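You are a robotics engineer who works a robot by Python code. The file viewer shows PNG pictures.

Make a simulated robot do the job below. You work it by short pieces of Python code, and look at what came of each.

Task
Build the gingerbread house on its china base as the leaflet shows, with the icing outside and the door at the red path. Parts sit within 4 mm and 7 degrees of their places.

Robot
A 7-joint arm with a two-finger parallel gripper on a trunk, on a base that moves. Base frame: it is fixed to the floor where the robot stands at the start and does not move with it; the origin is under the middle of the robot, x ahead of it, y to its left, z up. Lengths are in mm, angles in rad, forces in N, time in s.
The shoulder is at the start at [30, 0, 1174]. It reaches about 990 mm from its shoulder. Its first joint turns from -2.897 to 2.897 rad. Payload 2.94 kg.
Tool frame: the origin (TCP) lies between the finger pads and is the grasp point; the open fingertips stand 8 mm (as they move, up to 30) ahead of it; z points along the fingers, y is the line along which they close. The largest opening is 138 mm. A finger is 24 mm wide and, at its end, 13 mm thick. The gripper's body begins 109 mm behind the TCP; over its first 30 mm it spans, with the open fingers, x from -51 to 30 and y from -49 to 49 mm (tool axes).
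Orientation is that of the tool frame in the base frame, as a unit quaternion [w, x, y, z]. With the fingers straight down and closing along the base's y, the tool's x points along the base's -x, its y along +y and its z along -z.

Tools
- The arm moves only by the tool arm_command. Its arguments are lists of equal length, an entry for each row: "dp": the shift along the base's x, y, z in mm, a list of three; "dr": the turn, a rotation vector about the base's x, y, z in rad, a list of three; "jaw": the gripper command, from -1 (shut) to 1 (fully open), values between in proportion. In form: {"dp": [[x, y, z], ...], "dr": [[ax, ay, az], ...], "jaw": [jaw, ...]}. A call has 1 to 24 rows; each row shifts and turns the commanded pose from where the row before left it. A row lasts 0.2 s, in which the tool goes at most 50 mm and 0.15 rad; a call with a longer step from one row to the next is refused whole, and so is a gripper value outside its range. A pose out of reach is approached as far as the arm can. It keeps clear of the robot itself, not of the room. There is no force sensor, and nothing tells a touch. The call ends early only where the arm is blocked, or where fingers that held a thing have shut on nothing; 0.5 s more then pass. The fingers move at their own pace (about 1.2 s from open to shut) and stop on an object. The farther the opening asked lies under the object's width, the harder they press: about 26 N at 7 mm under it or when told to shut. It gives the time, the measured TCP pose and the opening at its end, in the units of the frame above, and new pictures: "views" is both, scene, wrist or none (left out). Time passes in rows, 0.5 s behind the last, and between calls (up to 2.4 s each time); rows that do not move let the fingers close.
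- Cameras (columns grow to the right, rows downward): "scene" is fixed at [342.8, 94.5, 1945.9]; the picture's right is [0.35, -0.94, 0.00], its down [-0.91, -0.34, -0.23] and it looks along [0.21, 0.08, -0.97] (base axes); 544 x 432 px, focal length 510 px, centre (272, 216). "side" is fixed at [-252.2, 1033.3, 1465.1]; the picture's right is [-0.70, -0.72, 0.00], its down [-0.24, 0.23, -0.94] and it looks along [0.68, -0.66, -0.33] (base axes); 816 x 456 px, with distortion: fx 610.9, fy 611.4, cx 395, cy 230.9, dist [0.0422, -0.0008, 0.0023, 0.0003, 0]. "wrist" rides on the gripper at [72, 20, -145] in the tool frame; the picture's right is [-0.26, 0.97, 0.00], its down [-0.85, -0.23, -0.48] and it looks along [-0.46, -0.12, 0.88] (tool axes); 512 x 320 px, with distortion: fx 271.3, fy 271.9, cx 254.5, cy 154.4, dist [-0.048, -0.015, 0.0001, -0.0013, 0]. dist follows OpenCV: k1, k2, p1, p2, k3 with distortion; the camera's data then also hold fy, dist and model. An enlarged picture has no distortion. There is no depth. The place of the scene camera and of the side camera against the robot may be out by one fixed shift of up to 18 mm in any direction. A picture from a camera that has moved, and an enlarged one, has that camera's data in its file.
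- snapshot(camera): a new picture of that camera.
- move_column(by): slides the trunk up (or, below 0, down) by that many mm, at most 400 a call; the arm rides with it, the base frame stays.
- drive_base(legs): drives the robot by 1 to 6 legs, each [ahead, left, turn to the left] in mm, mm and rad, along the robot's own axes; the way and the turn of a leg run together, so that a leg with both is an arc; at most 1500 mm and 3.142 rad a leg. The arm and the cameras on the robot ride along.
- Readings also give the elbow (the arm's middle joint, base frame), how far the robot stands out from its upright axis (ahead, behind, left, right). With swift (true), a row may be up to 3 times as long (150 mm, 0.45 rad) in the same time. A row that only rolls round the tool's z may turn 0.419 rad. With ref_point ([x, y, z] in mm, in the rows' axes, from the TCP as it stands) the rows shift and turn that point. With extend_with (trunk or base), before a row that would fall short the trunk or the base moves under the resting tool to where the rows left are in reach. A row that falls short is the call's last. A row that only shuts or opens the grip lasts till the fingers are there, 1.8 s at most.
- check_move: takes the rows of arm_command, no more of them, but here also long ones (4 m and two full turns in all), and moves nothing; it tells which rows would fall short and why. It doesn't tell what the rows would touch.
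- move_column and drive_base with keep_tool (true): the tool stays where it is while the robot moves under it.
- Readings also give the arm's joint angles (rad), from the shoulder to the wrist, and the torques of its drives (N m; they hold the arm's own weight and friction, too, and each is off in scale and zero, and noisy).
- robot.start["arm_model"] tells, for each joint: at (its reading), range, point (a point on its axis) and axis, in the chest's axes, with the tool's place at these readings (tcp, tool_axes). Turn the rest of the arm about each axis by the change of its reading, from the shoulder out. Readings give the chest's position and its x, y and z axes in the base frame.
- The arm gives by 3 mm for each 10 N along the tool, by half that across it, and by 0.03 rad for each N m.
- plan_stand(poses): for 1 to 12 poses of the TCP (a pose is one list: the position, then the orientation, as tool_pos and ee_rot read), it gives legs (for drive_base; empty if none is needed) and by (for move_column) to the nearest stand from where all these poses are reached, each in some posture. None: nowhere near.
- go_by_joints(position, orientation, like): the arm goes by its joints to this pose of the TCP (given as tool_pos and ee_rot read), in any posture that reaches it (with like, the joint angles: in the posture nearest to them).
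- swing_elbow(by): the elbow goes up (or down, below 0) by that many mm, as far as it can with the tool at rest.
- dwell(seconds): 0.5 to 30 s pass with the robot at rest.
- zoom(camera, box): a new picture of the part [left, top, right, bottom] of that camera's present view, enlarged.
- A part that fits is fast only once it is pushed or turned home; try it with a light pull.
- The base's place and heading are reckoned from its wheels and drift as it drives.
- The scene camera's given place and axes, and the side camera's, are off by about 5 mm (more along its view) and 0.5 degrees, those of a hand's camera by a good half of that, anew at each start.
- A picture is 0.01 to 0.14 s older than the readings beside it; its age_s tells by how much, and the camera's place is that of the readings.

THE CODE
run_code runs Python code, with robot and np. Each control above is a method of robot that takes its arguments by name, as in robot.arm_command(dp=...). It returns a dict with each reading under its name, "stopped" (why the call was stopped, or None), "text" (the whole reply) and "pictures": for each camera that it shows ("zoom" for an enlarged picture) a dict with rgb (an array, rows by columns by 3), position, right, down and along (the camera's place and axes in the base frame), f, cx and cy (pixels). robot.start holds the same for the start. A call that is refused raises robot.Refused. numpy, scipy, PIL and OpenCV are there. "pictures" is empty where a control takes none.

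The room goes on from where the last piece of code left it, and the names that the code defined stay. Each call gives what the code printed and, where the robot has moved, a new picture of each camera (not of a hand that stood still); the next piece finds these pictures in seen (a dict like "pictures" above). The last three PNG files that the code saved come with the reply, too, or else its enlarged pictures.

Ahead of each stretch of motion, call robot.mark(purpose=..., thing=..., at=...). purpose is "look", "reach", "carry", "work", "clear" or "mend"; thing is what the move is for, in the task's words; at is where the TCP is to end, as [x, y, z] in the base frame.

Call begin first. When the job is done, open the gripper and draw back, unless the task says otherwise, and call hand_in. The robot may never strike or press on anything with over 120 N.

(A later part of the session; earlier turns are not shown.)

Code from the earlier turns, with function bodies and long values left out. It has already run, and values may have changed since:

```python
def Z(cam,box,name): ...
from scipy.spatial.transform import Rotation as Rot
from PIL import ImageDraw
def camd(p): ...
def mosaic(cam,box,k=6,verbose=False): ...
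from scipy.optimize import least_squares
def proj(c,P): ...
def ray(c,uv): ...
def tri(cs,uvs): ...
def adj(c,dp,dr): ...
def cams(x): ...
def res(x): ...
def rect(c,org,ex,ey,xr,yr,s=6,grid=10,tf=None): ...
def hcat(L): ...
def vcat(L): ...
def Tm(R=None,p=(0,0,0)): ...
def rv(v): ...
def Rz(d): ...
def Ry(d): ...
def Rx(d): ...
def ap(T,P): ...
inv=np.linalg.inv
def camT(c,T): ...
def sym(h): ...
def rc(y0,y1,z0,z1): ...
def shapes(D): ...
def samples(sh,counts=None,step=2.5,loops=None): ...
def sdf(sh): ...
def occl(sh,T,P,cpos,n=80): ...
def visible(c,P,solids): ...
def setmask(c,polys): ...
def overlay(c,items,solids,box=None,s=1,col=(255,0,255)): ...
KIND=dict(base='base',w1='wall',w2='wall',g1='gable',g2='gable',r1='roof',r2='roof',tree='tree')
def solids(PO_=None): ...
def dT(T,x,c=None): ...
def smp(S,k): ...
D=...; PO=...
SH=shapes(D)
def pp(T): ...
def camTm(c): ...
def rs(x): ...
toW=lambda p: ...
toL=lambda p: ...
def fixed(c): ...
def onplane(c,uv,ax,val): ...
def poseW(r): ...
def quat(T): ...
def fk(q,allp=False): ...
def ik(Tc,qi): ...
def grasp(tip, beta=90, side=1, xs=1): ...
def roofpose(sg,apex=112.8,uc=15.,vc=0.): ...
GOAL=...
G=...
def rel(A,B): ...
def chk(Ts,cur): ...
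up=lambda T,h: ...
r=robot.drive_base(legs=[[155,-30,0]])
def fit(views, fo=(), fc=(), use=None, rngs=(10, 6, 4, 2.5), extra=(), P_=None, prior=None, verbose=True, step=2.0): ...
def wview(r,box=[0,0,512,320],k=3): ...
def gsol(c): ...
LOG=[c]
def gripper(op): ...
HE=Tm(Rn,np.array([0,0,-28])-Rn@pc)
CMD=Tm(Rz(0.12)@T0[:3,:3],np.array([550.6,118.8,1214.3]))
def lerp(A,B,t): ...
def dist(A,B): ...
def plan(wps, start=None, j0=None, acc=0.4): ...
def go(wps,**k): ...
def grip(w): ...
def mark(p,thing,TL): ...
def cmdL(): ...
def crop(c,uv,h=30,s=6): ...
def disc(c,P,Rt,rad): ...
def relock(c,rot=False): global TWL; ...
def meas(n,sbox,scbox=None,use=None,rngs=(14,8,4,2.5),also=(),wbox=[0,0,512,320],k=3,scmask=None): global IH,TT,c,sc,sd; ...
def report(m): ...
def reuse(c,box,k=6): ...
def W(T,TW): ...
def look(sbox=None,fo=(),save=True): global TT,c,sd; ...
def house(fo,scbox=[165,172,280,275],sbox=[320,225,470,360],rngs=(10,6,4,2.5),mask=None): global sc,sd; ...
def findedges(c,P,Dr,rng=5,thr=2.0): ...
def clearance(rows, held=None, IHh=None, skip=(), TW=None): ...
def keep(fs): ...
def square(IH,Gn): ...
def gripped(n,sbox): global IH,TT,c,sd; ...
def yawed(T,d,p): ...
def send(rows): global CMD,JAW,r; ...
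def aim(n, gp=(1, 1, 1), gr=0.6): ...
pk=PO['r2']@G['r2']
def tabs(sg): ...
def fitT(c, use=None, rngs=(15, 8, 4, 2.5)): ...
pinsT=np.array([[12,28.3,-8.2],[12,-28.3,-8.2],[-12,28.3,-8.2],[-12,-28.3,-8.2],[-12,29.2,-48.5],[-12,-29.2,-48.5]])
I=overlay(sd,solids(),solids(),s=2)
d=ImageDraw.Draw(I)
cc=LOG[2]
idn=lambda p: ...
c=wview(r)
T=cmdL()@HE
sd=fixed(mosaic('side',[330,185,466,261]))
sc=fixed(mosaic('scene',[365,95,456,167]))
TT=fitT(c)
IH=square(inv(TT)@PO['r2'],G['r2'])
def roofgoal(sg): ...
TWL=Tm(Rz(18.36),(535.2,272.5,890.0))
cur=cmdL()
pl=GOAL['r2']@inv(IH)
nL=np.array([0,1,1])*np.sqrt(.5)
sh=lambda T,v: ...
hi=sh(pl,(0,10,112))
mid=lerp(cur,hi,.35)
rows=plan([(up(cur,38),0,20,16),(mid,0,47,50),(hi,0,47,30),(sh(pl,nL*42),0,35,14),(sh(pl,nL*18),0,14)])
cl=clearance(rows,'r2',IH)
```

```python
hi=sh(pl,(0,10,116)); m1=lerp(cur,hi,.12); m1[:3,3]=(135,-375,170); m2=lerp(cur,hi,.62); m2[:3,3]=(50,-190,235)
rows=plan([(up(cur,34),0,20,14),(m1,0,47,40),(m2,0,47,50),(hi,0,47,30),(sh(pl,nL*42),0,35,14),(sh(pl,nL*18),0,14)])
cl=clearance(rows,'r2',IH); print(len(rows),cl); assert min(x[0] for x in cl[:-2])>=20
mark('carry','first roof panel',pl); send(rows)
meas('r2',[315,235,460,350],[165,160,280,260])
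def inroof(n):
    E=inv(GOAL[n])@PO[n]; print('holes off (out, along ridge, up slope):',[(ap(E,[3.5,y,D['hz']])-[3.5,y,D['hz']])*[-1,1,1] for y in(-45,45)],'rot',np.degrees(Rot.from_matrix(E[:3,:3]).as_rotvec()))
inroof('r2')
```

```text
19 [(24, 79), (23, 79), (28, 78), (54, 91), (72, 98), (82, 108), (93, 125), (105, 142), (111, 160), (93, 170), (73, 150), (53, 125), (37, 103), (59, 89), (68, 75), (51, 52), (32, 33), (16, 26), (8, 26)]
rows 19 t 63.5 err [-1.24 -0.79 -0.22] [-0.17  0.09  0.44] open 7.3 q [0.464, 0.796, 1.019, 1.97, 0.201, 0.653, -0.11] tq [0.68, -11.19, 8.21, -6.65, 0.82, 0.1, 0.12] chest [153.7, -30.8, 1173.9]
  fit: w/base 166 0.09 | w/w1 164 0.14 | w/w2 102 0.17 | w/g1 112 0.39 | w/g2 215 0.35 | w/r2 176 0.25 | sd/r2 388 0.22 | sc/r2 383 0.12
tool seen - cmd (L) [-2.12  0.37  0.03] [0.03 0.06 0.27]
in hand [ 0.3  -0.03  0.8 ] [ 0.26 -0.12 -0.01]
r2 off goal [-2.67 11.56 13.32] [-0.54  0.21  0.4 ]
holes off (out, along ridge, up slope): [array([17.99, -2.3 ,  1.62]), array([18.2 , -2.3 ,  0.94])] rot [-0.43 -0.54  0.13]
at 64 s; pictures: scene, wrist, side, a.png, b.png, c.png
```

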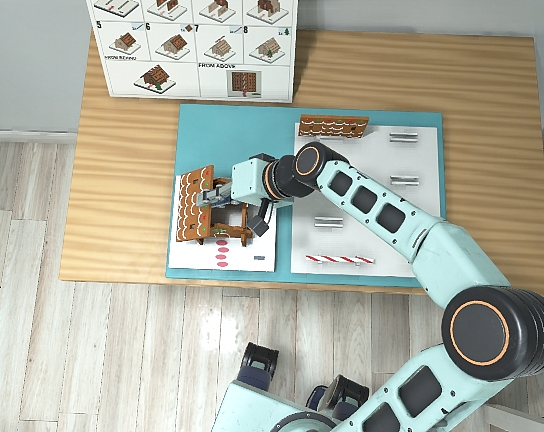

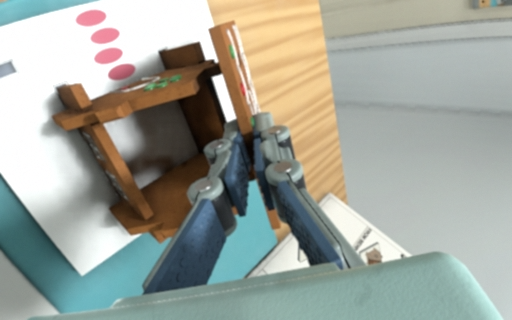

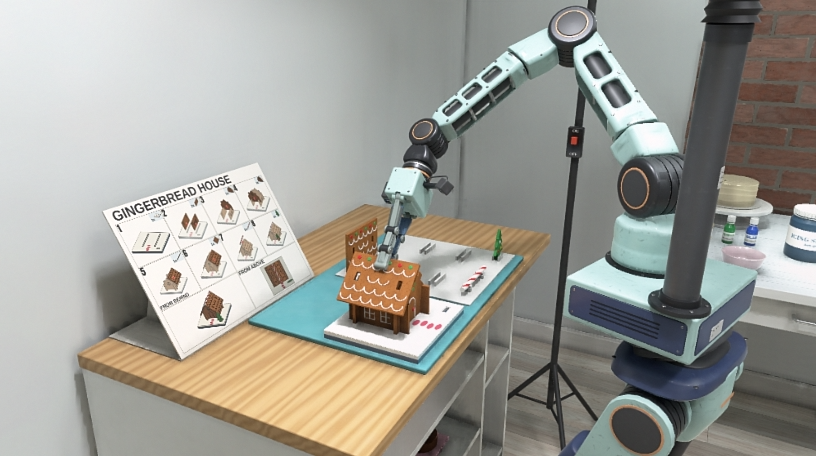

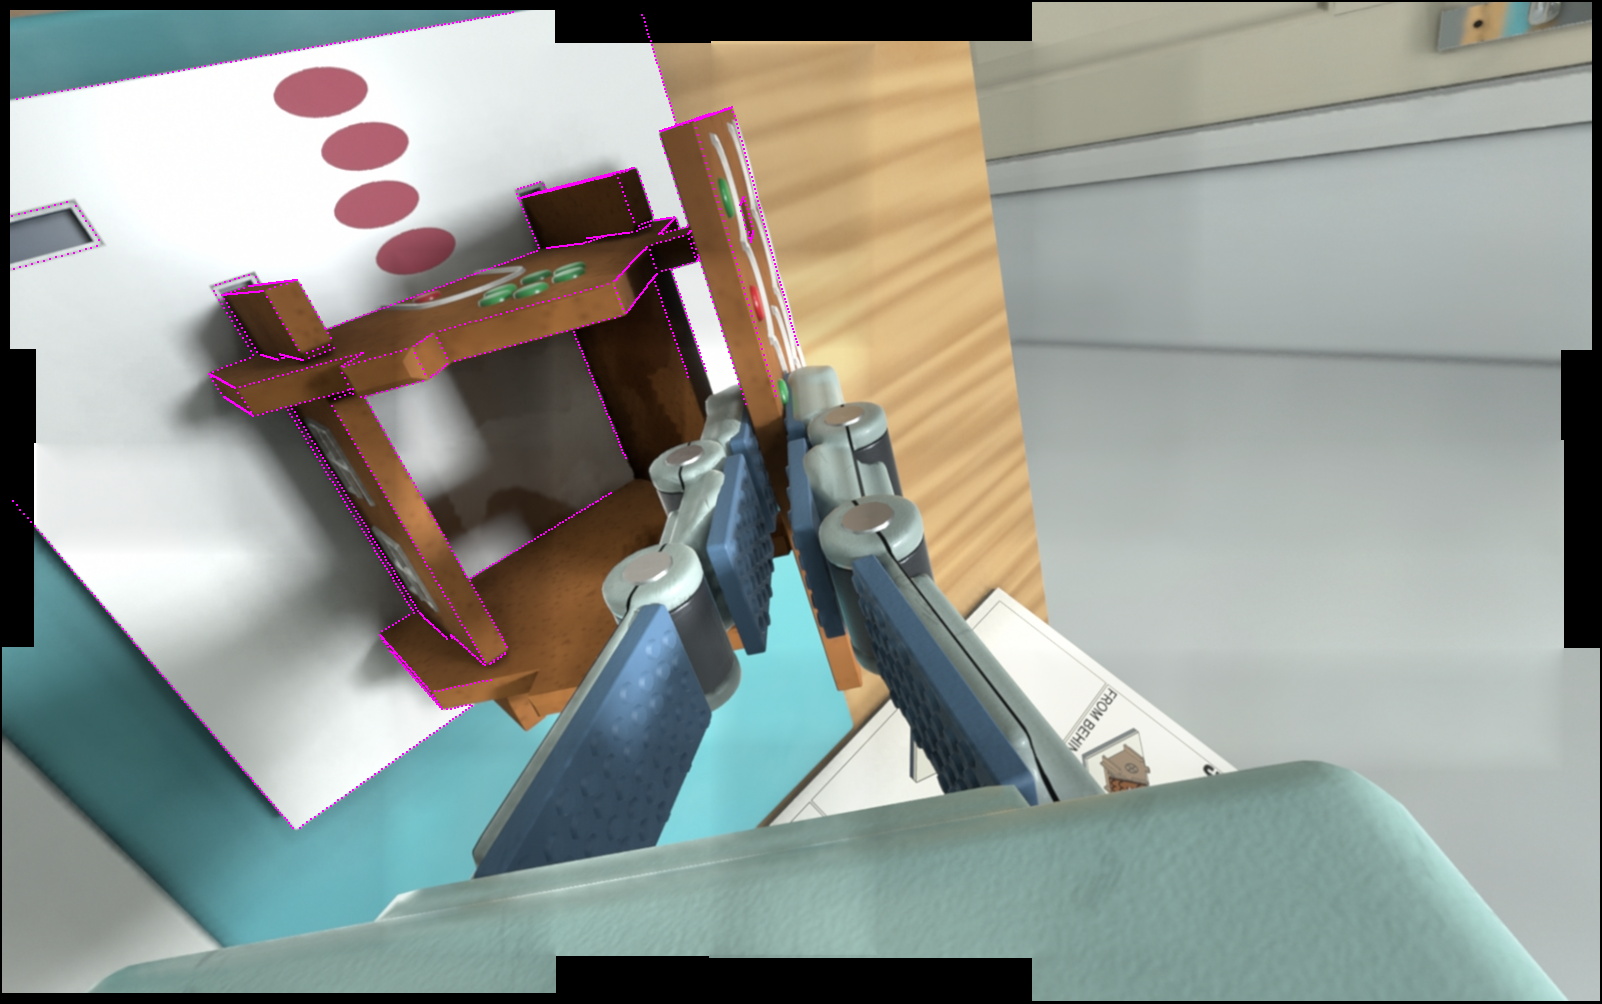

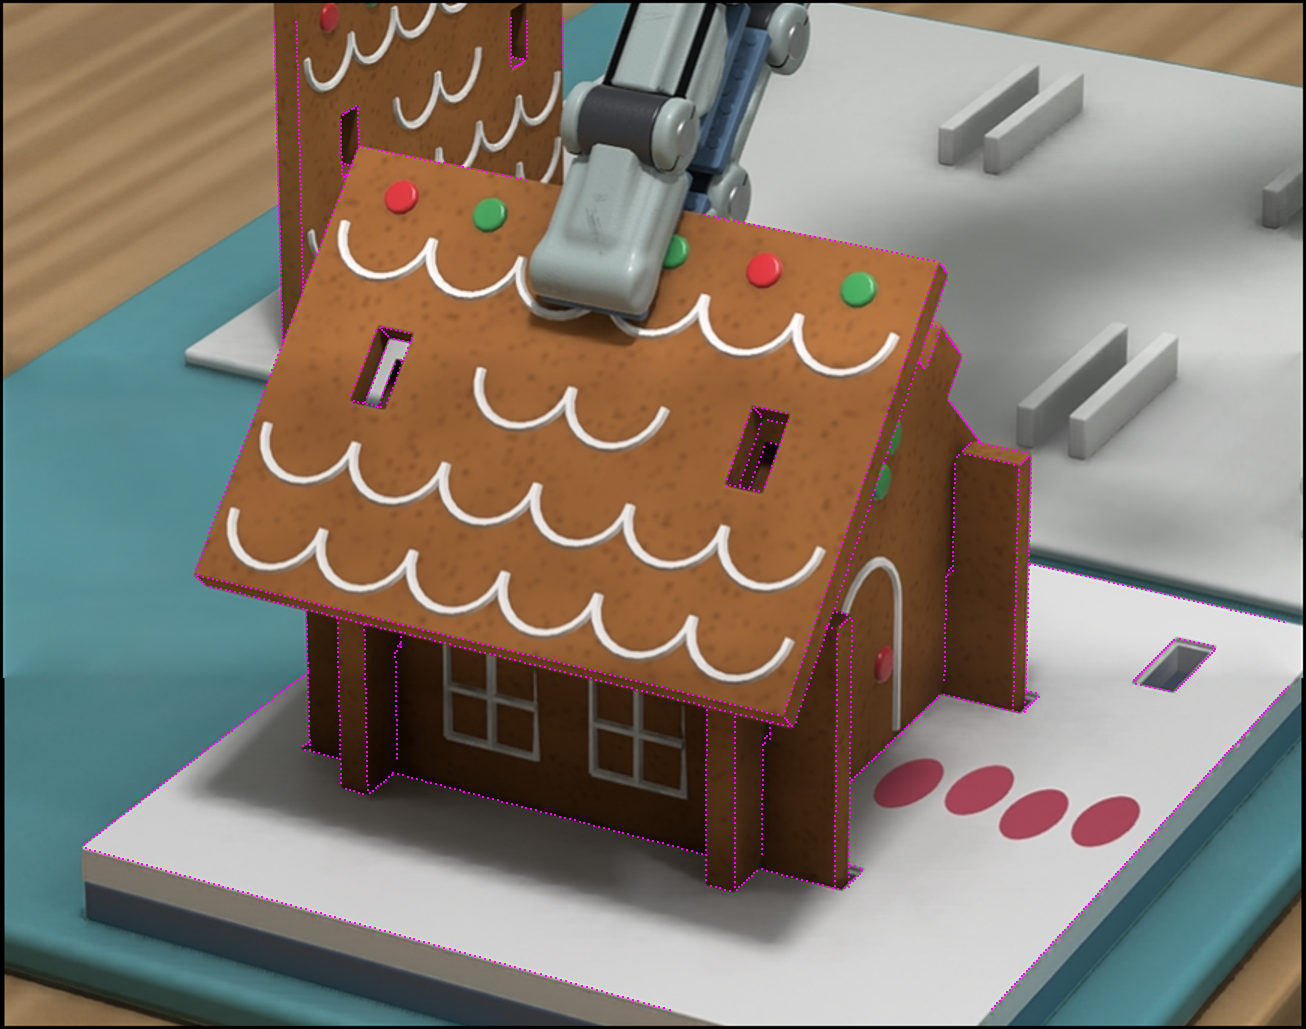

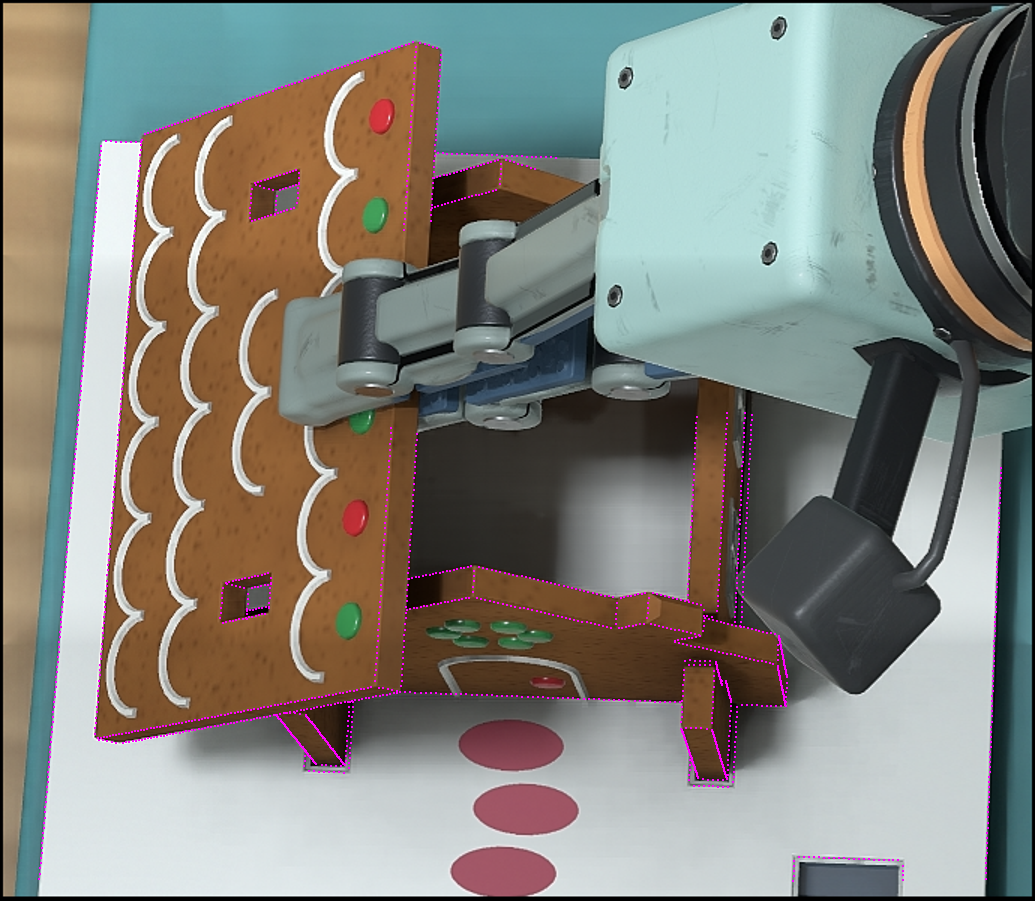

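```python
def aimroof(n,gr=.8):
    h=np.array([3.5,0,D['hz']]); a=ap(PO[n],h); w=np.array(rel(PO[n],GOAL[n])[1]); return dT(cmdL(),np.r_[ap(GOAL[n],h)-a,w*gr],a)
relock(c); pl=aimroof('r2')
go([(sh(pl,nL*15),0,3,1),(sh(pl,nL*12),0,2.5)])
meas('r2',[315,245,451,350],[165,160,255,250]); inroof('r2'); keep('c')
```

```text
TWL [537.44 272.84 889.96] [ 0.    0.   18.36]
rows 3 t 64.5 err [-0.78 -2.01  0.23] [ 0.01 -0.29  0.17] open 7.3 q [0.475, 0.812, 1.018, 1.976, 0.199, 0.637, -0.126] tq [0.8, -10.87, 8.34, -7.17, 0.81, 0.31, 0.08] chest [153.8, -30.8, 1173.9]
  fit: w/base 145 0.13 | w/w1 166 0.15 | w/w2 102 0.24 | w/g1 88 0.34 | w/g2 202 0.34 | w/r2 176 0.46 | sd/r2 389 0.25 | sc/r2 386 0.12
tool seen - cmd (L) [ 0.81 -0.65  0.81] [-0.   -0.26  0.08]
in hand [ 0.26 -0.04  0.7 ] [ 0.25 -0.11  0.  ]
r2 off goal [1.25 7.83 9.15] [-0.13 -0.28 -0.09]
holes off (out, along ridge, up slope): [array([12.03,  0.99,  0.73]), array([12.24,  0.99,  1.14])] rot [ 0.26 -0.13  0.13]
at 64 s; pictures: scene, wrist, side, c.png
```

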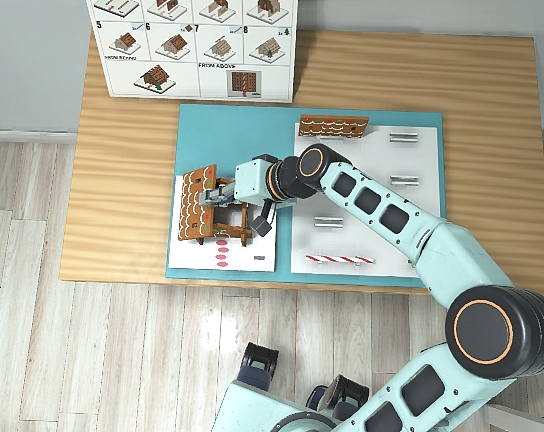

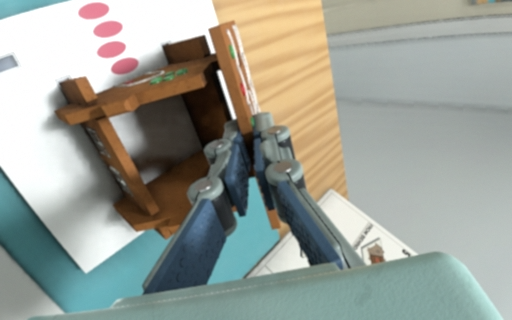

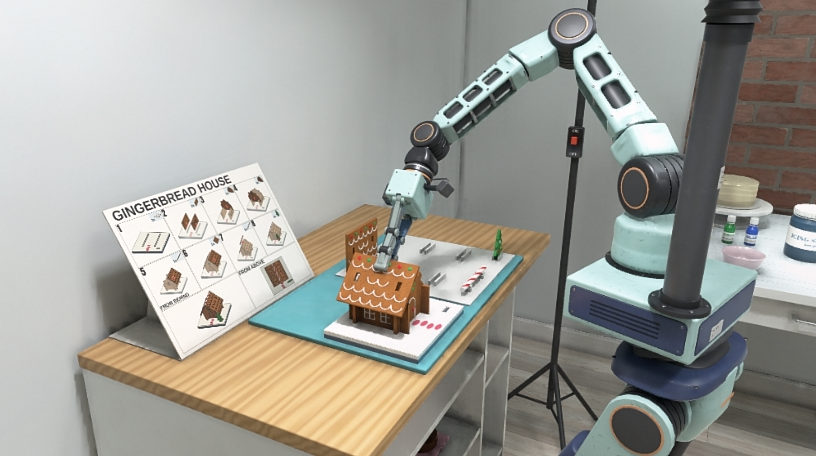

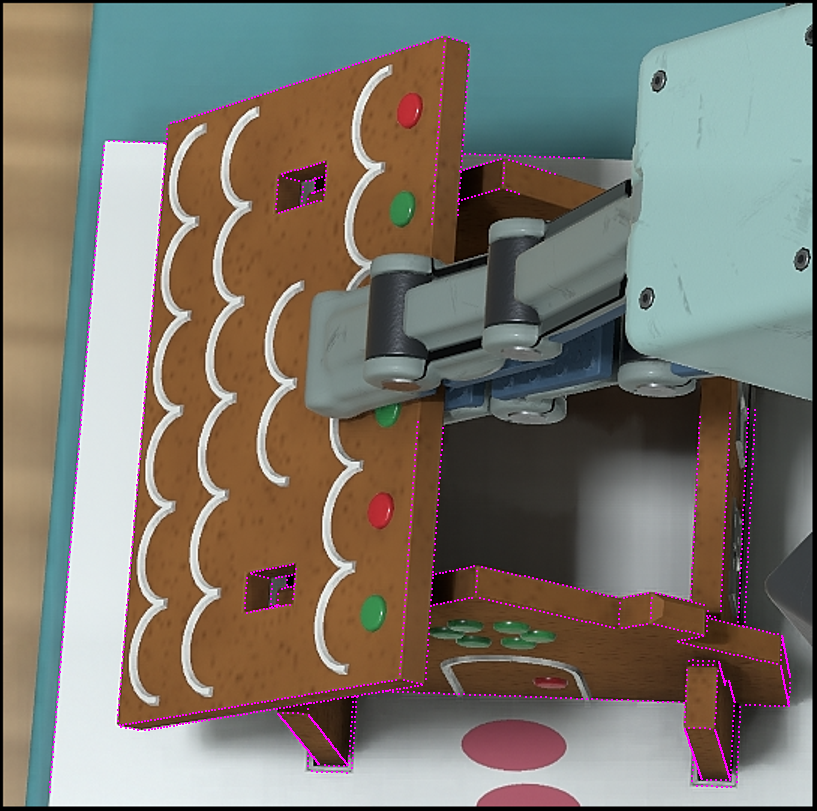

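```python
relock(c); pl=aimroof('r2',.6)
go([(sh(pl,nL*11.2),0,1.5,.4),(sh(pl,nL*6),0,2.5)])
meas('r2',[315,245,451,350],[165,160,255,250],also=['g1','g2']); inroof('r2'); keep('c')
```

```text
TWL [536.41 273.18 889.15] [ 0.    0.   18.36]
rows 4 t 65.4 err [-0.62 -0.5   1.47] [-0.02 -0.48  0.12] open 7.3 q [0.478, 0.82, 1.012, 1.977, 0.195, 0.634, -0.133] tq [0.62, -10.7, 8.38, -7.24, 0.75, 0.39, -0.02] chest [153.7, -30.8, 1173.9]
  fit: w/base 138 0.09 | w/w1 164 0.15 | w/w2 93 0.16 | w/g1 52 0.06 | w/g2 189 0.22 | w/r2 178 0.53 | sd/g1 48 0.08 | sd/g2 115 0.09 | sd/r2 383 0.27 | sc/g1 30 0.16 | sc/g2 186 0.10 | sc/r2 375 0.11
tool seen - cmd (L) [0.32 1.28 0.84] [-0.12 -0.44  0.07]
in hand [ 0.35 -0.03  0.76] [ 0.27 -0.13 -0.03]
r2 off goal [0.74 5.24 4.88] [-0.19 -0.29 -0.08]
g1 off goal [ 0.57 -0.14 -0.72] [-0.1  -0.    0.34]
g2 off goal [0.42 0.17 0.2 ] [-0.12  0.05 -0.04]
holes off (out, along ridge, up slope): [array([ 7.21,  0.49, -0.45]), array([ 7.44,  0.49, -0.04])] rot [ 0.26 -0.19  0.15]
at 65 s; pictures: scene, wrist, side, c.png
```

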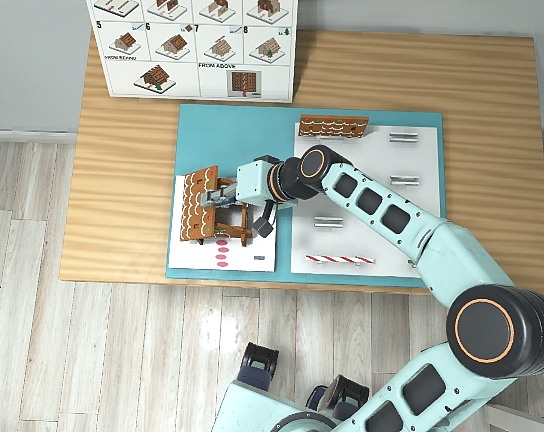

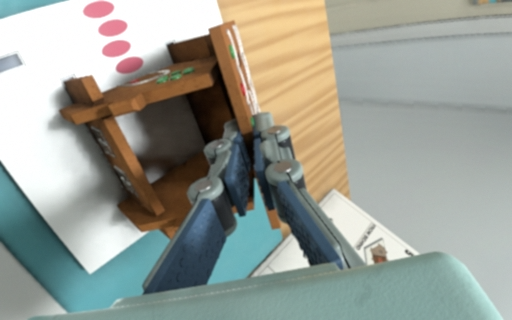

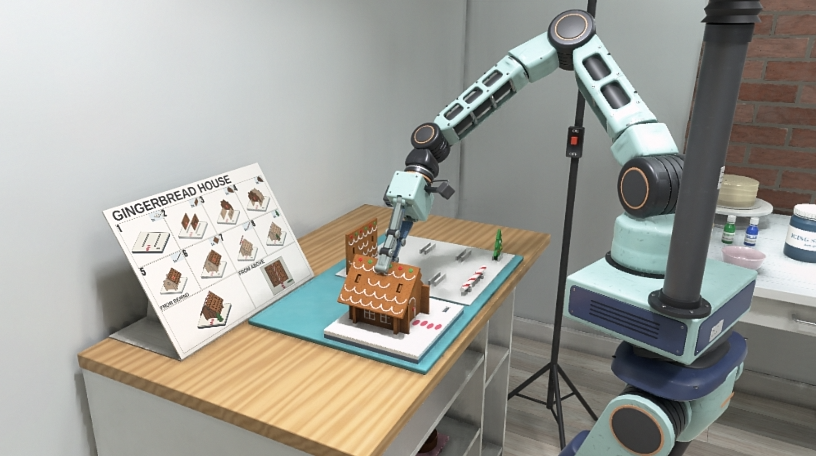

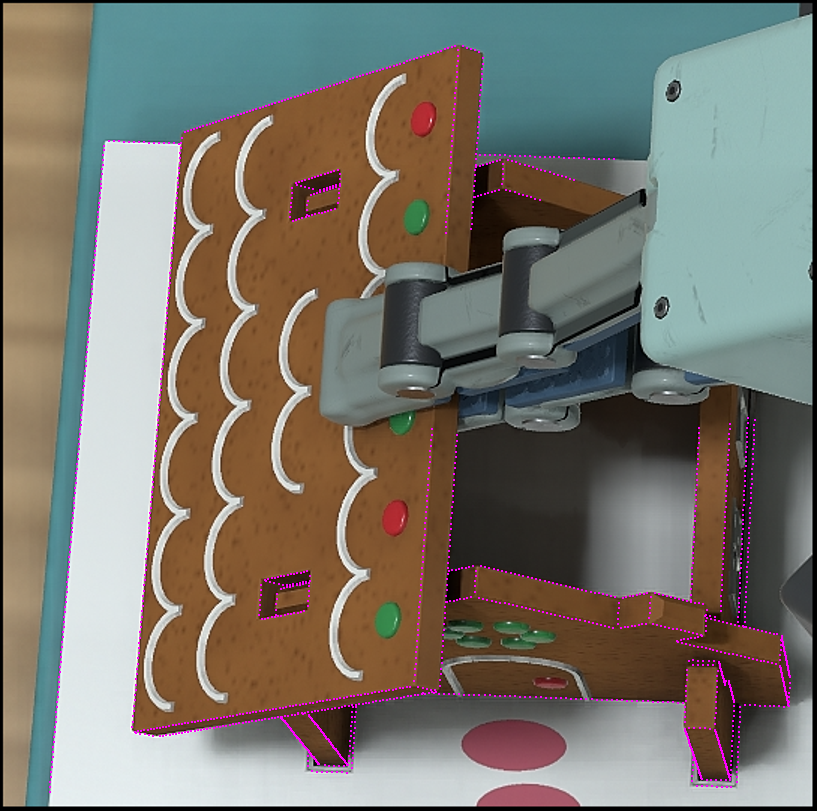

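```python
PO['g1']=dT(GOAL['g1'],np.r_[0.37,-0.33,0.28,np.radians([-0.04,-0.04,-0.07])])
relock(c); pl=aimroof('r2',.5)
go([(sh(pl,nL*-0.2),0,2.5)])
meas('r2',[315,245,451,350],[165,160,255,250],also=['g2']); inroof('r2'); keep('b')
```

```text
TWL [536.37 271.86 888.35] [ 0.    0.   18.36]
rows 4 t 66.5 err [-1.    0.6   0.98] [-0.13 -0.18  0.15] open 7.3 q [0.482, 0.831, 1.002, 1.974, 0.19, 0.639, -0.14] tq [1.16, -10.71, 7.97, -6.29, 0.67, 0.2, 0.09] chest [153.7, -30.7, 1173.9]
  fit: w/base 134 0.09 | w/w1 150 0.17 | w/w2 70 0.24 | w/g1 67 0.26 | w/g2 205 0.33 | w/r2 169 0.47 | sd/g2 132 0.10 | sd/r2 332 0.24 | sc/g2 197 0.13 | sc/r2 344 0.14
tool seen - cmd (L) [-0.11  0.81  0.14] [-0.17 -0.15  0.04]
in hand [0.28 0.   0.74] [ 0.27 -0.15 -0.03]
r2 off goal [-0.17  0.57 -0.13] [-0.16  0.15 -0.08]
g2 off goal [0.38 0.38 0.23] [-0.04  0.07 -0.05]
holes off (out, along ridge, up slope): [array([ 0.59, -0.14, -0.45]), array([ 0.34, -0.14, -0.53])] rot [-0.05 -0.16 -0.16]
at 66 s; pictures: scene, wrist, side, b.png
```

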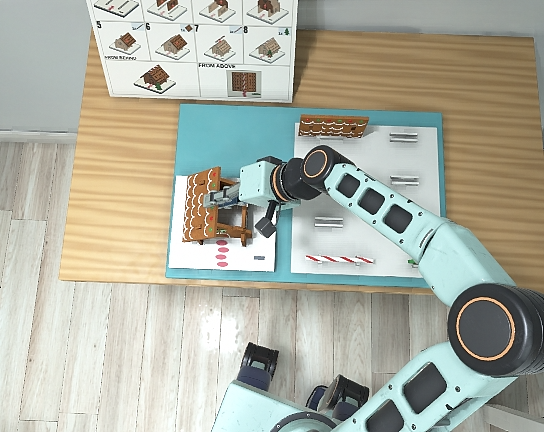

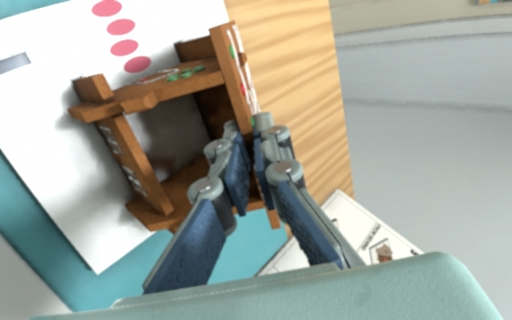

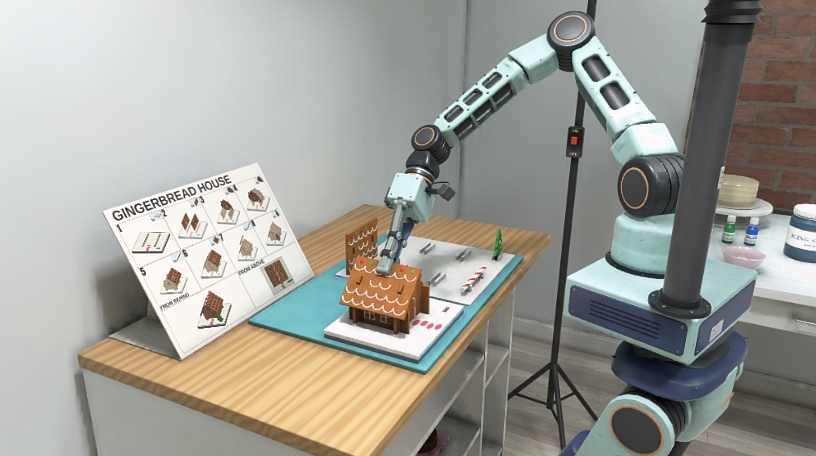

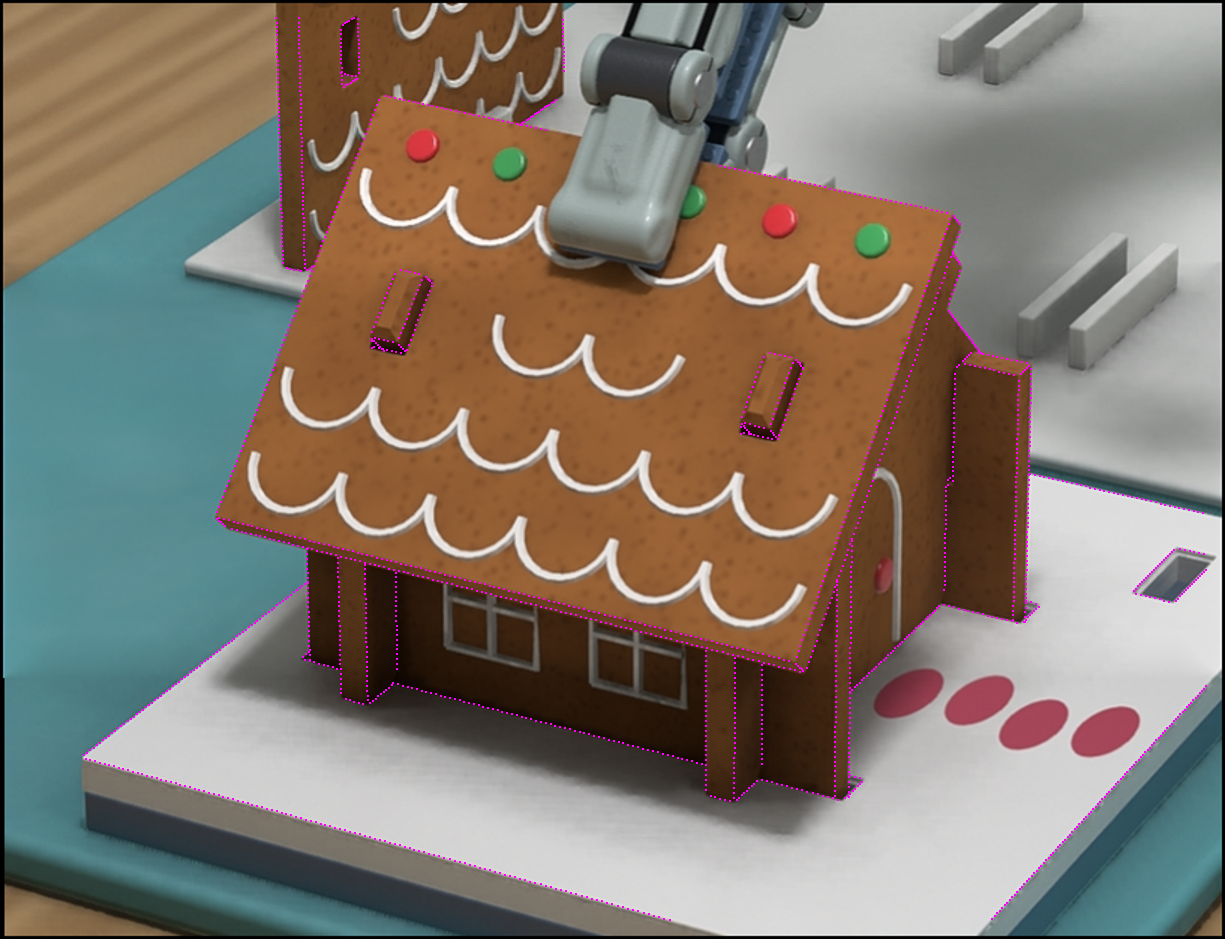

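```python
from scipy.spatial import cKDTree
def cloud(sh_,T,st=8):
    m,lo,s=sdf(sh_); ij=np.argwhere(m[::st,::st]>0)*st; yz=ij[:,::-1]/s+lo; E=samples(sh_,step=.8)[0]
    return ap(T,np.vstack([np.c_[np.full(len(yz),x),yz] for x in np.linspace(*sh_['x'],5)]+[E]))
def fingers(op):
    h=op/2; return [dict(x=(-12.3,12.3),loops=[[(s_*y,z) for y,z in[(h,29),(h+14,29),(h+14,2),(h+23,-3),(h+24,-55),(42,-112),(20,-112),(h,-45)]]]) for s_ in(1,-1)]+[gripper(op)[2]]
def gap(T,op,names):
    P=np.vstack([cloud(g,T) for g in fingers(op)]); return {n:round(cKDTree(cloud(SH[KIND[n]],PO[n])).query(P)[0].min(),1) for n in names}
GOAL['r1']=roofgoal(-1); print(pp(GOAL['r1']))
G['r1']=grasp((0,61.3,51),52,1,-1)
for op in(7,20): print(op,gap(GOAL['r1']@G['r1'],op,['g2','w1','w2','r2','base']))
back=lambda T,d: T@Tm(p=(0,0,-d))
TW_=TWL.copy(); TWL=Tm(Rz(18.36),(534.6,272.0,890.0)); cur=cmdL(); pk=PO['r1']@G['r1']
mid=lerp(back(cur,60),back(pk,60),.45); mid[2,3]=190
rows=plan([(back(cur,52),28,22,14),(mid,30,47,30),(back(pk,62),30,47,20),(back(pk,10),28,18)],j0=26)
print(len(rows),clearance(rows)); print(chk([T for T,j in rows]+[TWL@pk],CMD))
print('wrist at pick',ap(pk,[0,0,-272]),'at place',ap(GOAL['r1']@G['r1'],[0,0,-272]))
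```

```text
[ 15.65 -73.92  43.85] [-35.05  35.25  84.61]
7 {'g2': np.float64(3.2), 'w1': np.float64(11.6), 'w2': np.float64(45.0), 'r2': np.float64(11.9), 'base': np.float64(62.5)}
20 {'g2': np.float64(3.1), 'w1': np.float64(11.6), 'w2': np.float64(38.7), 'r2': np.float64(11.9), 'base': np.float64(57.6)}
20 [(None, 7), (None, 7), (None, 22), (None, 25), (None, 32), (None, 42), (None, 48), (None, 53), (None, 57), (None, 59), (None, 62), (None, 68), (None, 58), (None, 42), (None, 30), (None, 23), (None, 16), (None, 12), (None, 12), (None, 12)]
every row is in reach
wrist at pick [210.23  23.59 275.42] at place [-229.76  131.32  247.63]
at 66 s; pictures: scene, wrist, side
```

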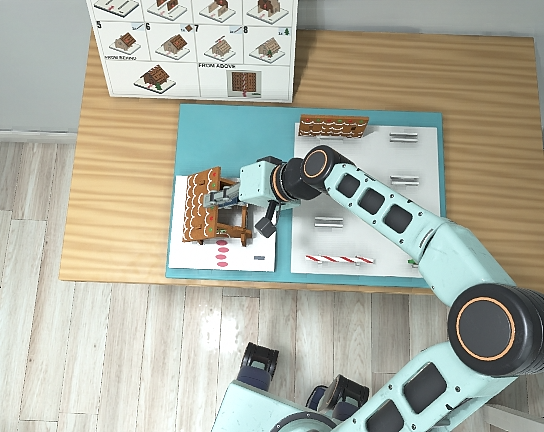

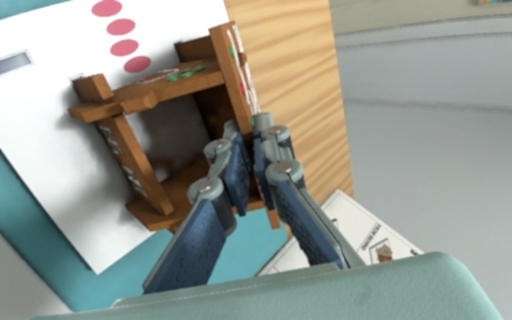

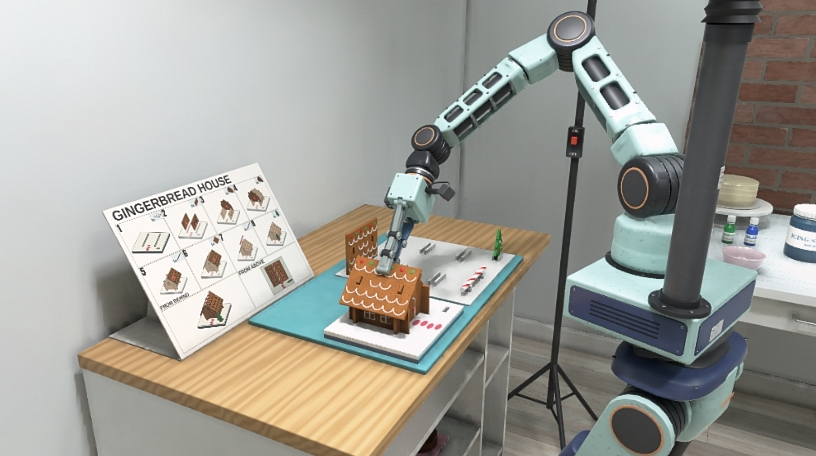

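```python
mark('clear','first roof panel',back(cur,52)); grip(26)
mark('reach','second roof panel',pk); send(rows)
c=wview(r); T=cmdL()@HE; c['pos']=T[:3,3]; c['R']=T[:3,:3].T
TT=fitT(c,rngs=(25,15,8,4,2.5))
overlay(c,solids(),solids()+gsol(c),s=.7).save('a.png')
house(['r2','g2'],scbox=[165,160,280,275],sbox=[320,245,470,360]); inroof('r2')
sd=fixed(mosaic('side',[275,185,411,285]))
def pinplot(v,TT,op,s=2):
    I=overlay(v,solids(),solids(),s=s); d=ImageDraw.Draw(I); h=op/2+13.8; dz=-1.1 if op<12 else 0
    for u in proj(v,ap(TT,[[a*12,b*(h+e),z+dz] for a in(1,-1) for b in(1,-1) for e,z in((0,-8.2),(.9,-48.5))]))*s: d.ellipse([u[0]-3,u[1]-3,u[0]+3,u[1]+3],fill=(255,0,0))
    return I
pinplot(sd,TT,r['opening'],1.6).save('c.png')
```

```text
rows 1 t 67.2 err [0.7  1.2  0.88] [-0.13 -0.18  0.15] open 25.8 q [0.482, 0.833, 1.002, 1.976, 0.19, 0.637, -0.141] tq [0.57, -11.39, 8.16, -6.92, 0.74, 0.39, 0.12] chest [153.7, -30.7, 1173.9]
rows 20 t 71.7 err [-1.4   0.82 -0.96] [-0.21 -0.    0.1 ] open 29.0 q [-0.424, 1.187, 0.52, 0.89, -1.084, 1.557, -0.916] tq [1.18, -19.73, 2.99, -9.42, -0.87, 1.02, 0.0] chest [154.2, -30.9, 1175.8]
med 0.20994137099291799 tool seen - cmd (L) [-2.29  2.32  1.09] [-0.17  0.08  0.19]
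  fit: sd/r2 352 0.23 | sd/g2 134 0.14 | sc/r2 388 0.14 | sc/g2 130 0.16
r2 off goal [-0.12  0.65 -0.11] [-0.01  0.06 -0.09]
g2 off goal [0.43 0.34 0.17] [0.01 0.04 0.01]
holes off (out, along ridge, up slope): [array([ 0.47, -0.14, -0.55]), array([ 0.3 , -0.14, -0.53])] rot [ 0.02 -0.01 -0.11]
at 72 s; pictures: scene, wrist, side, a.png, b.png, c.png
```

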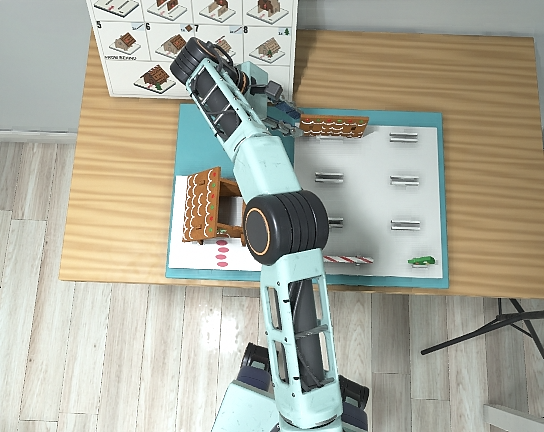

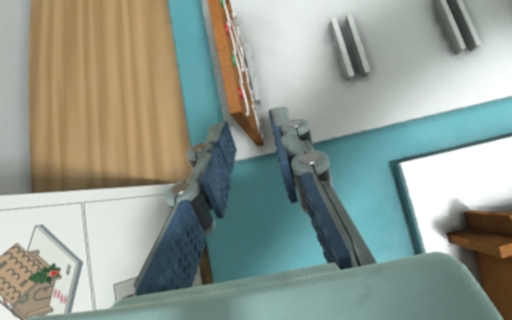

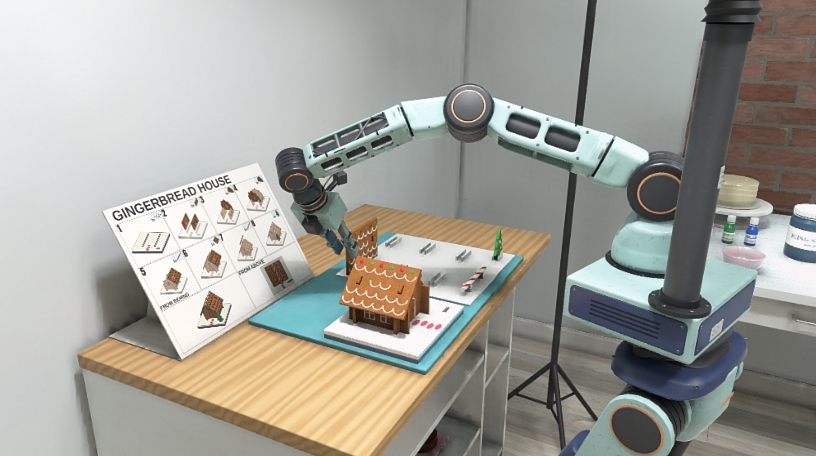

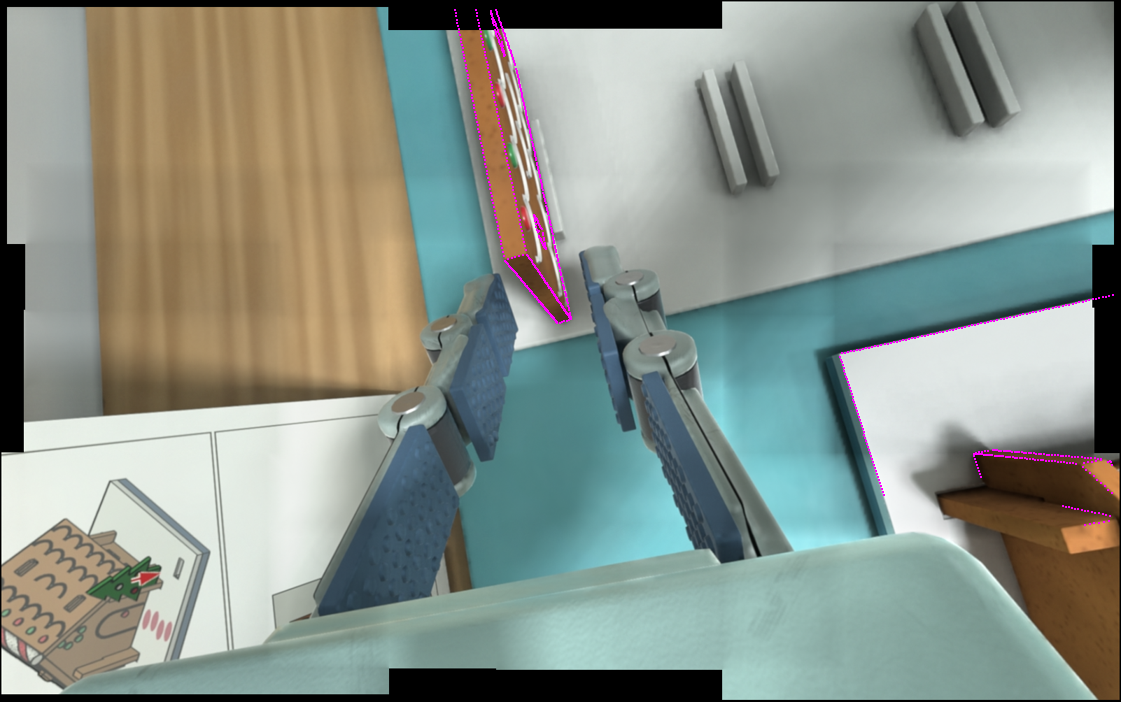

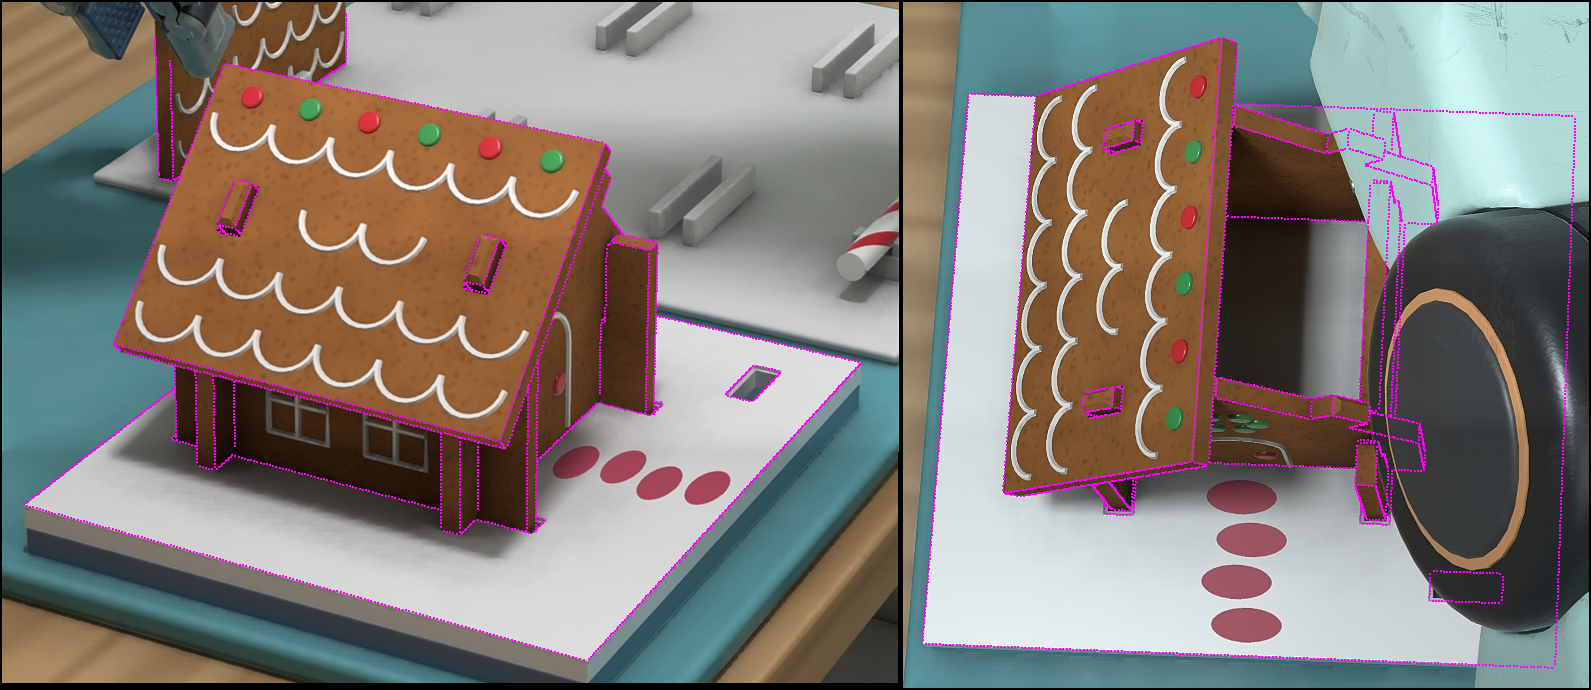

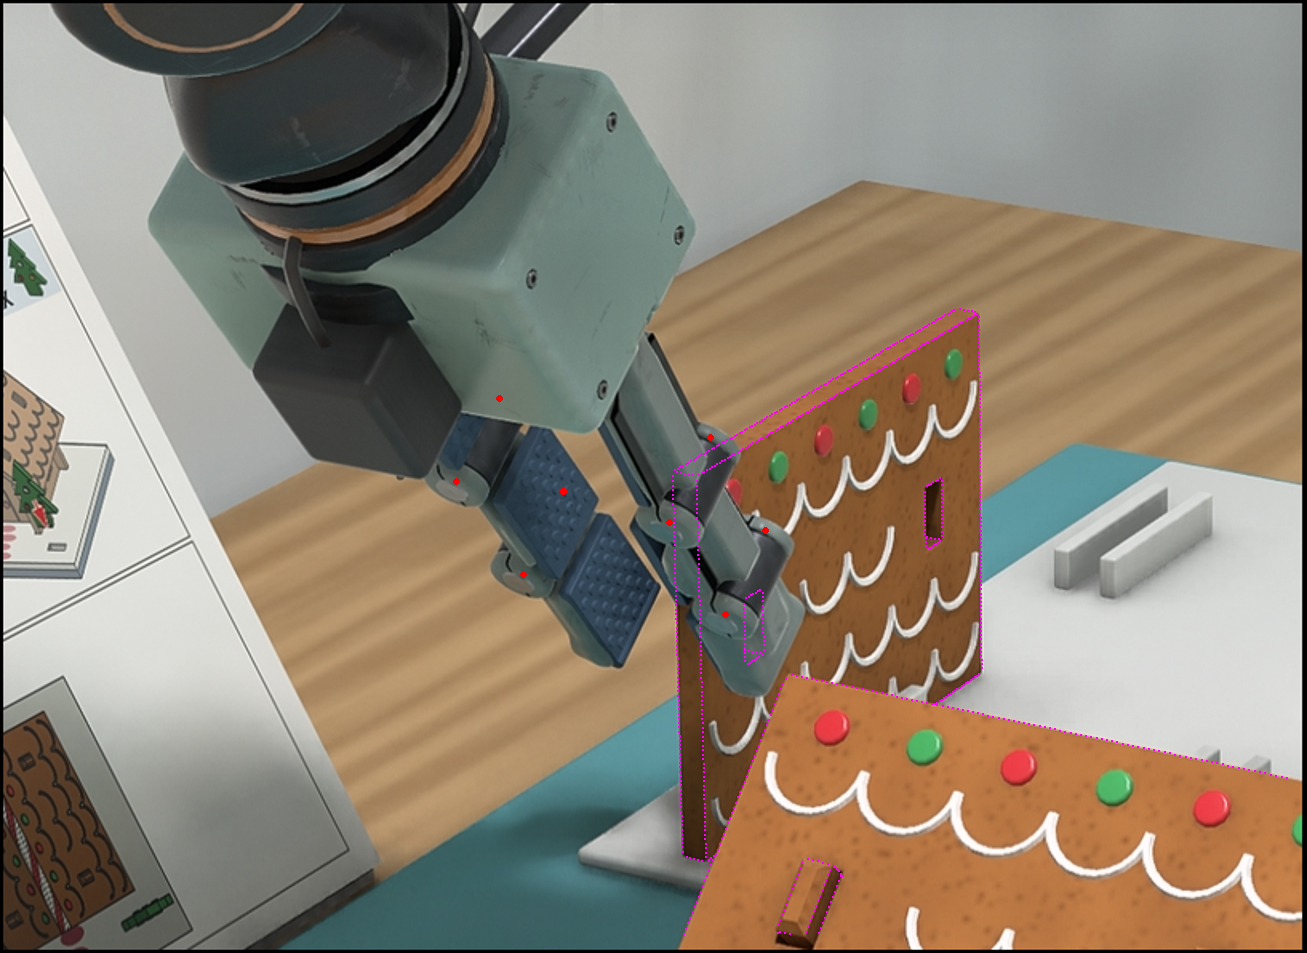

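```python
relock(c)
go([(pk,22,7)]); grip(0)
c=wview(r); T=cmdL()@HE; c['pos']=T[:3,3]; c['R']=T[:3,:3].T
sd=fixed(mosaic('side',[290,205,426,281])); sc=fixed(mosaic('scene',[282,90,373,162]))
PO.update(fit({'sd':sd,'sc':sc},fo=['r1'],use=['r1'],extra=gsol(c),rngs=(8,4,2.5))); print(pp(PO['r1']))
TT=fitT(c); print('in hand',pp(G['r1']@inv(TT)@PO['r1'])); IH=square(inv(TT)@PO['r1'],G['r1']); print(pp(G['r1']@IH))
hcat([pinplot(sd,TT,7,1),pinplot(sc,TT,7,1.5)]).save('a.png')
GOAL['r1']=roofgoal(-1); pl=GOAL['r1']@inv(IH); print(gap(pl,7,['g2','w1','r2']))
TWL=Tm(Rz(18.36),(536.0,272.3,889.3)); cur=cmdL()
nR=np.array([0,-1,1])*np.sqrt(.5)
hov=sh(pl,nR*19+[-3,0,0]); pre=sh(pl,nR*58+[-3,0,0]); m1=lerp(cur,pre,.5); m1[:3,3]=(70,-125,165)
rows=plan([(up(cur,36),0,18,14),(m1,0,42,50),(pre,0,40,18),(hov,0,14)])
print(len(rows),clearance(rows,'r1',IH)); print(chk([T for T,j in rows]+[TWL@pl],CMD))
q=np.array(r['joint angles']); CHs=Tm(p=-np.array(r['chest position']))
for T,j in rows[::2]+[(TWL@pl,0)]:
    q,e=ik(CHs@T,q); ps=fk(q,True)[1]; print(q,round(e,1),'elbow',toL(ps[3]-CHs[:3,3]),'wrist',toL(ps[5]-CHs[:3,3]))
```

```text
TWL [537.45 270.57 888.86] [ 0.    0.   18.36]
rows 3 t 73.0 err [0.92 0.29 0.26] [-0.21 -0.    0.1 ] open 20.9 q [-0.414, 1.203, 0.511, 0.878, -1.089, 1.539, -0.927] tq [0.33, -19.37, 2.6, -9.76, -0.96, 1.12, 0.0] chest [154.2, -30.9, 1175.8]
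rows 1 t 73.7 err [0.82 0.39 0.06] [-0.21 -0.    0.1 ] open 7.2 q [-0.414, 1.204, 0.511, 0.878, -1.089, 1.539, -0.927] tq [0.72, -19.64, 2.58, -10.03, -1.08, 1.07, 0.05] chest [154.3, -30.9, 1175.8]
  fit: sd/r1 240 0.13 | sc/r1 292 0.08
[ 210.79 -222.85  -12.76] [ 0.02  1.07 -0.5 ]
med 0.13408217569882802 tool seen - cmd (L) [ 2.07 -1.57  0.3 ] [-0.17  0.08  0.11]
in hand [-1.39  1.97 -0.52] [ 0.2   0.94 -0.63]
[-0.48  1.97 -0.52] [ 0.2   0.35 -0.28]
{'g2': np.float64(1.5), 'w1': np.float64(10.9), 'r2': np.float64(10.5)}
18 [(84, 82), (90, 87), (107, 79), (93, 69), (84, 68), (83, 64), (89, 56), (97, 56), (98, 55), (96, 52), (93, 46), (83, 48), (68, 41), (58, 38), (47, 30), (30, 14), (17, 2), (9, 1)]
every row is in reach
[-0.41  1.19  0.52  0.89 -1.08  1.54 -0.93] 0.0 elbow [ -87.1  -129.23  393.32] wrist [211.1   21.52 283.5 ]
[-0.4   1.09  0.53  1.01 -1.09  1.56 -0.96] 0.0 elbow [ -98.52 -133.56  426.1 ] wrist [191.75  29.47 312.6 ]
[-0.39  0.93  0.55  1.33 -1.16  1.51 -1.01] 0.0 elbow [-124.43 -139.31  477.35] wrist [124.77  51.27 318.3 ]
[-0.38  0.79  0.59  1.61 -1.22  1.48 -1.09] 0.0 elbow [-154.77 -141.72  519.27] wrist [ 52.39  66.04 325.27]
[-0.39  0.68  0.64  1.85 -1.28  1.45 -1.16] 0.0 elbow [-183.67 -140.06  549.36] wrist [-21.59  76.91 324.94]
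[-0.42  0.61  0.69  2.05 -1.33  1.43 -1.23] 0.0 elbow [-204.05 -132.68  565.95] wrist [-94.62  86.04 313.17]
[-0.47  0.57  0.74  2.22 -1.38  1.41 -1.28] 0.0 elbow [-218.25 -121.92  574.98] wrist [-165.08   90.21  299.5 ]
[-0.53  0.56  0.8   2.35 -1.42  1.41 -1.34] 0.0 elbow [-226.34 -109.15  578.04] wrist [-224.03   90.85  288.72]
[-0.6   0.65  0.78  2.31 -1.44  1.45 -1.3 ] 0.0 elbow [-207.59  -88.07  558.03] wrist [-231.98  109.81  268.27]
[-0.66  0.73  0.75  2.25 -1.45  1.48 -1.28] 0.0 elbow [-191.68  -69.49  537.05] wrist [-228.98  128.99  249.08]
at 74 s; pictures: scene, wrist, side, a.png
```

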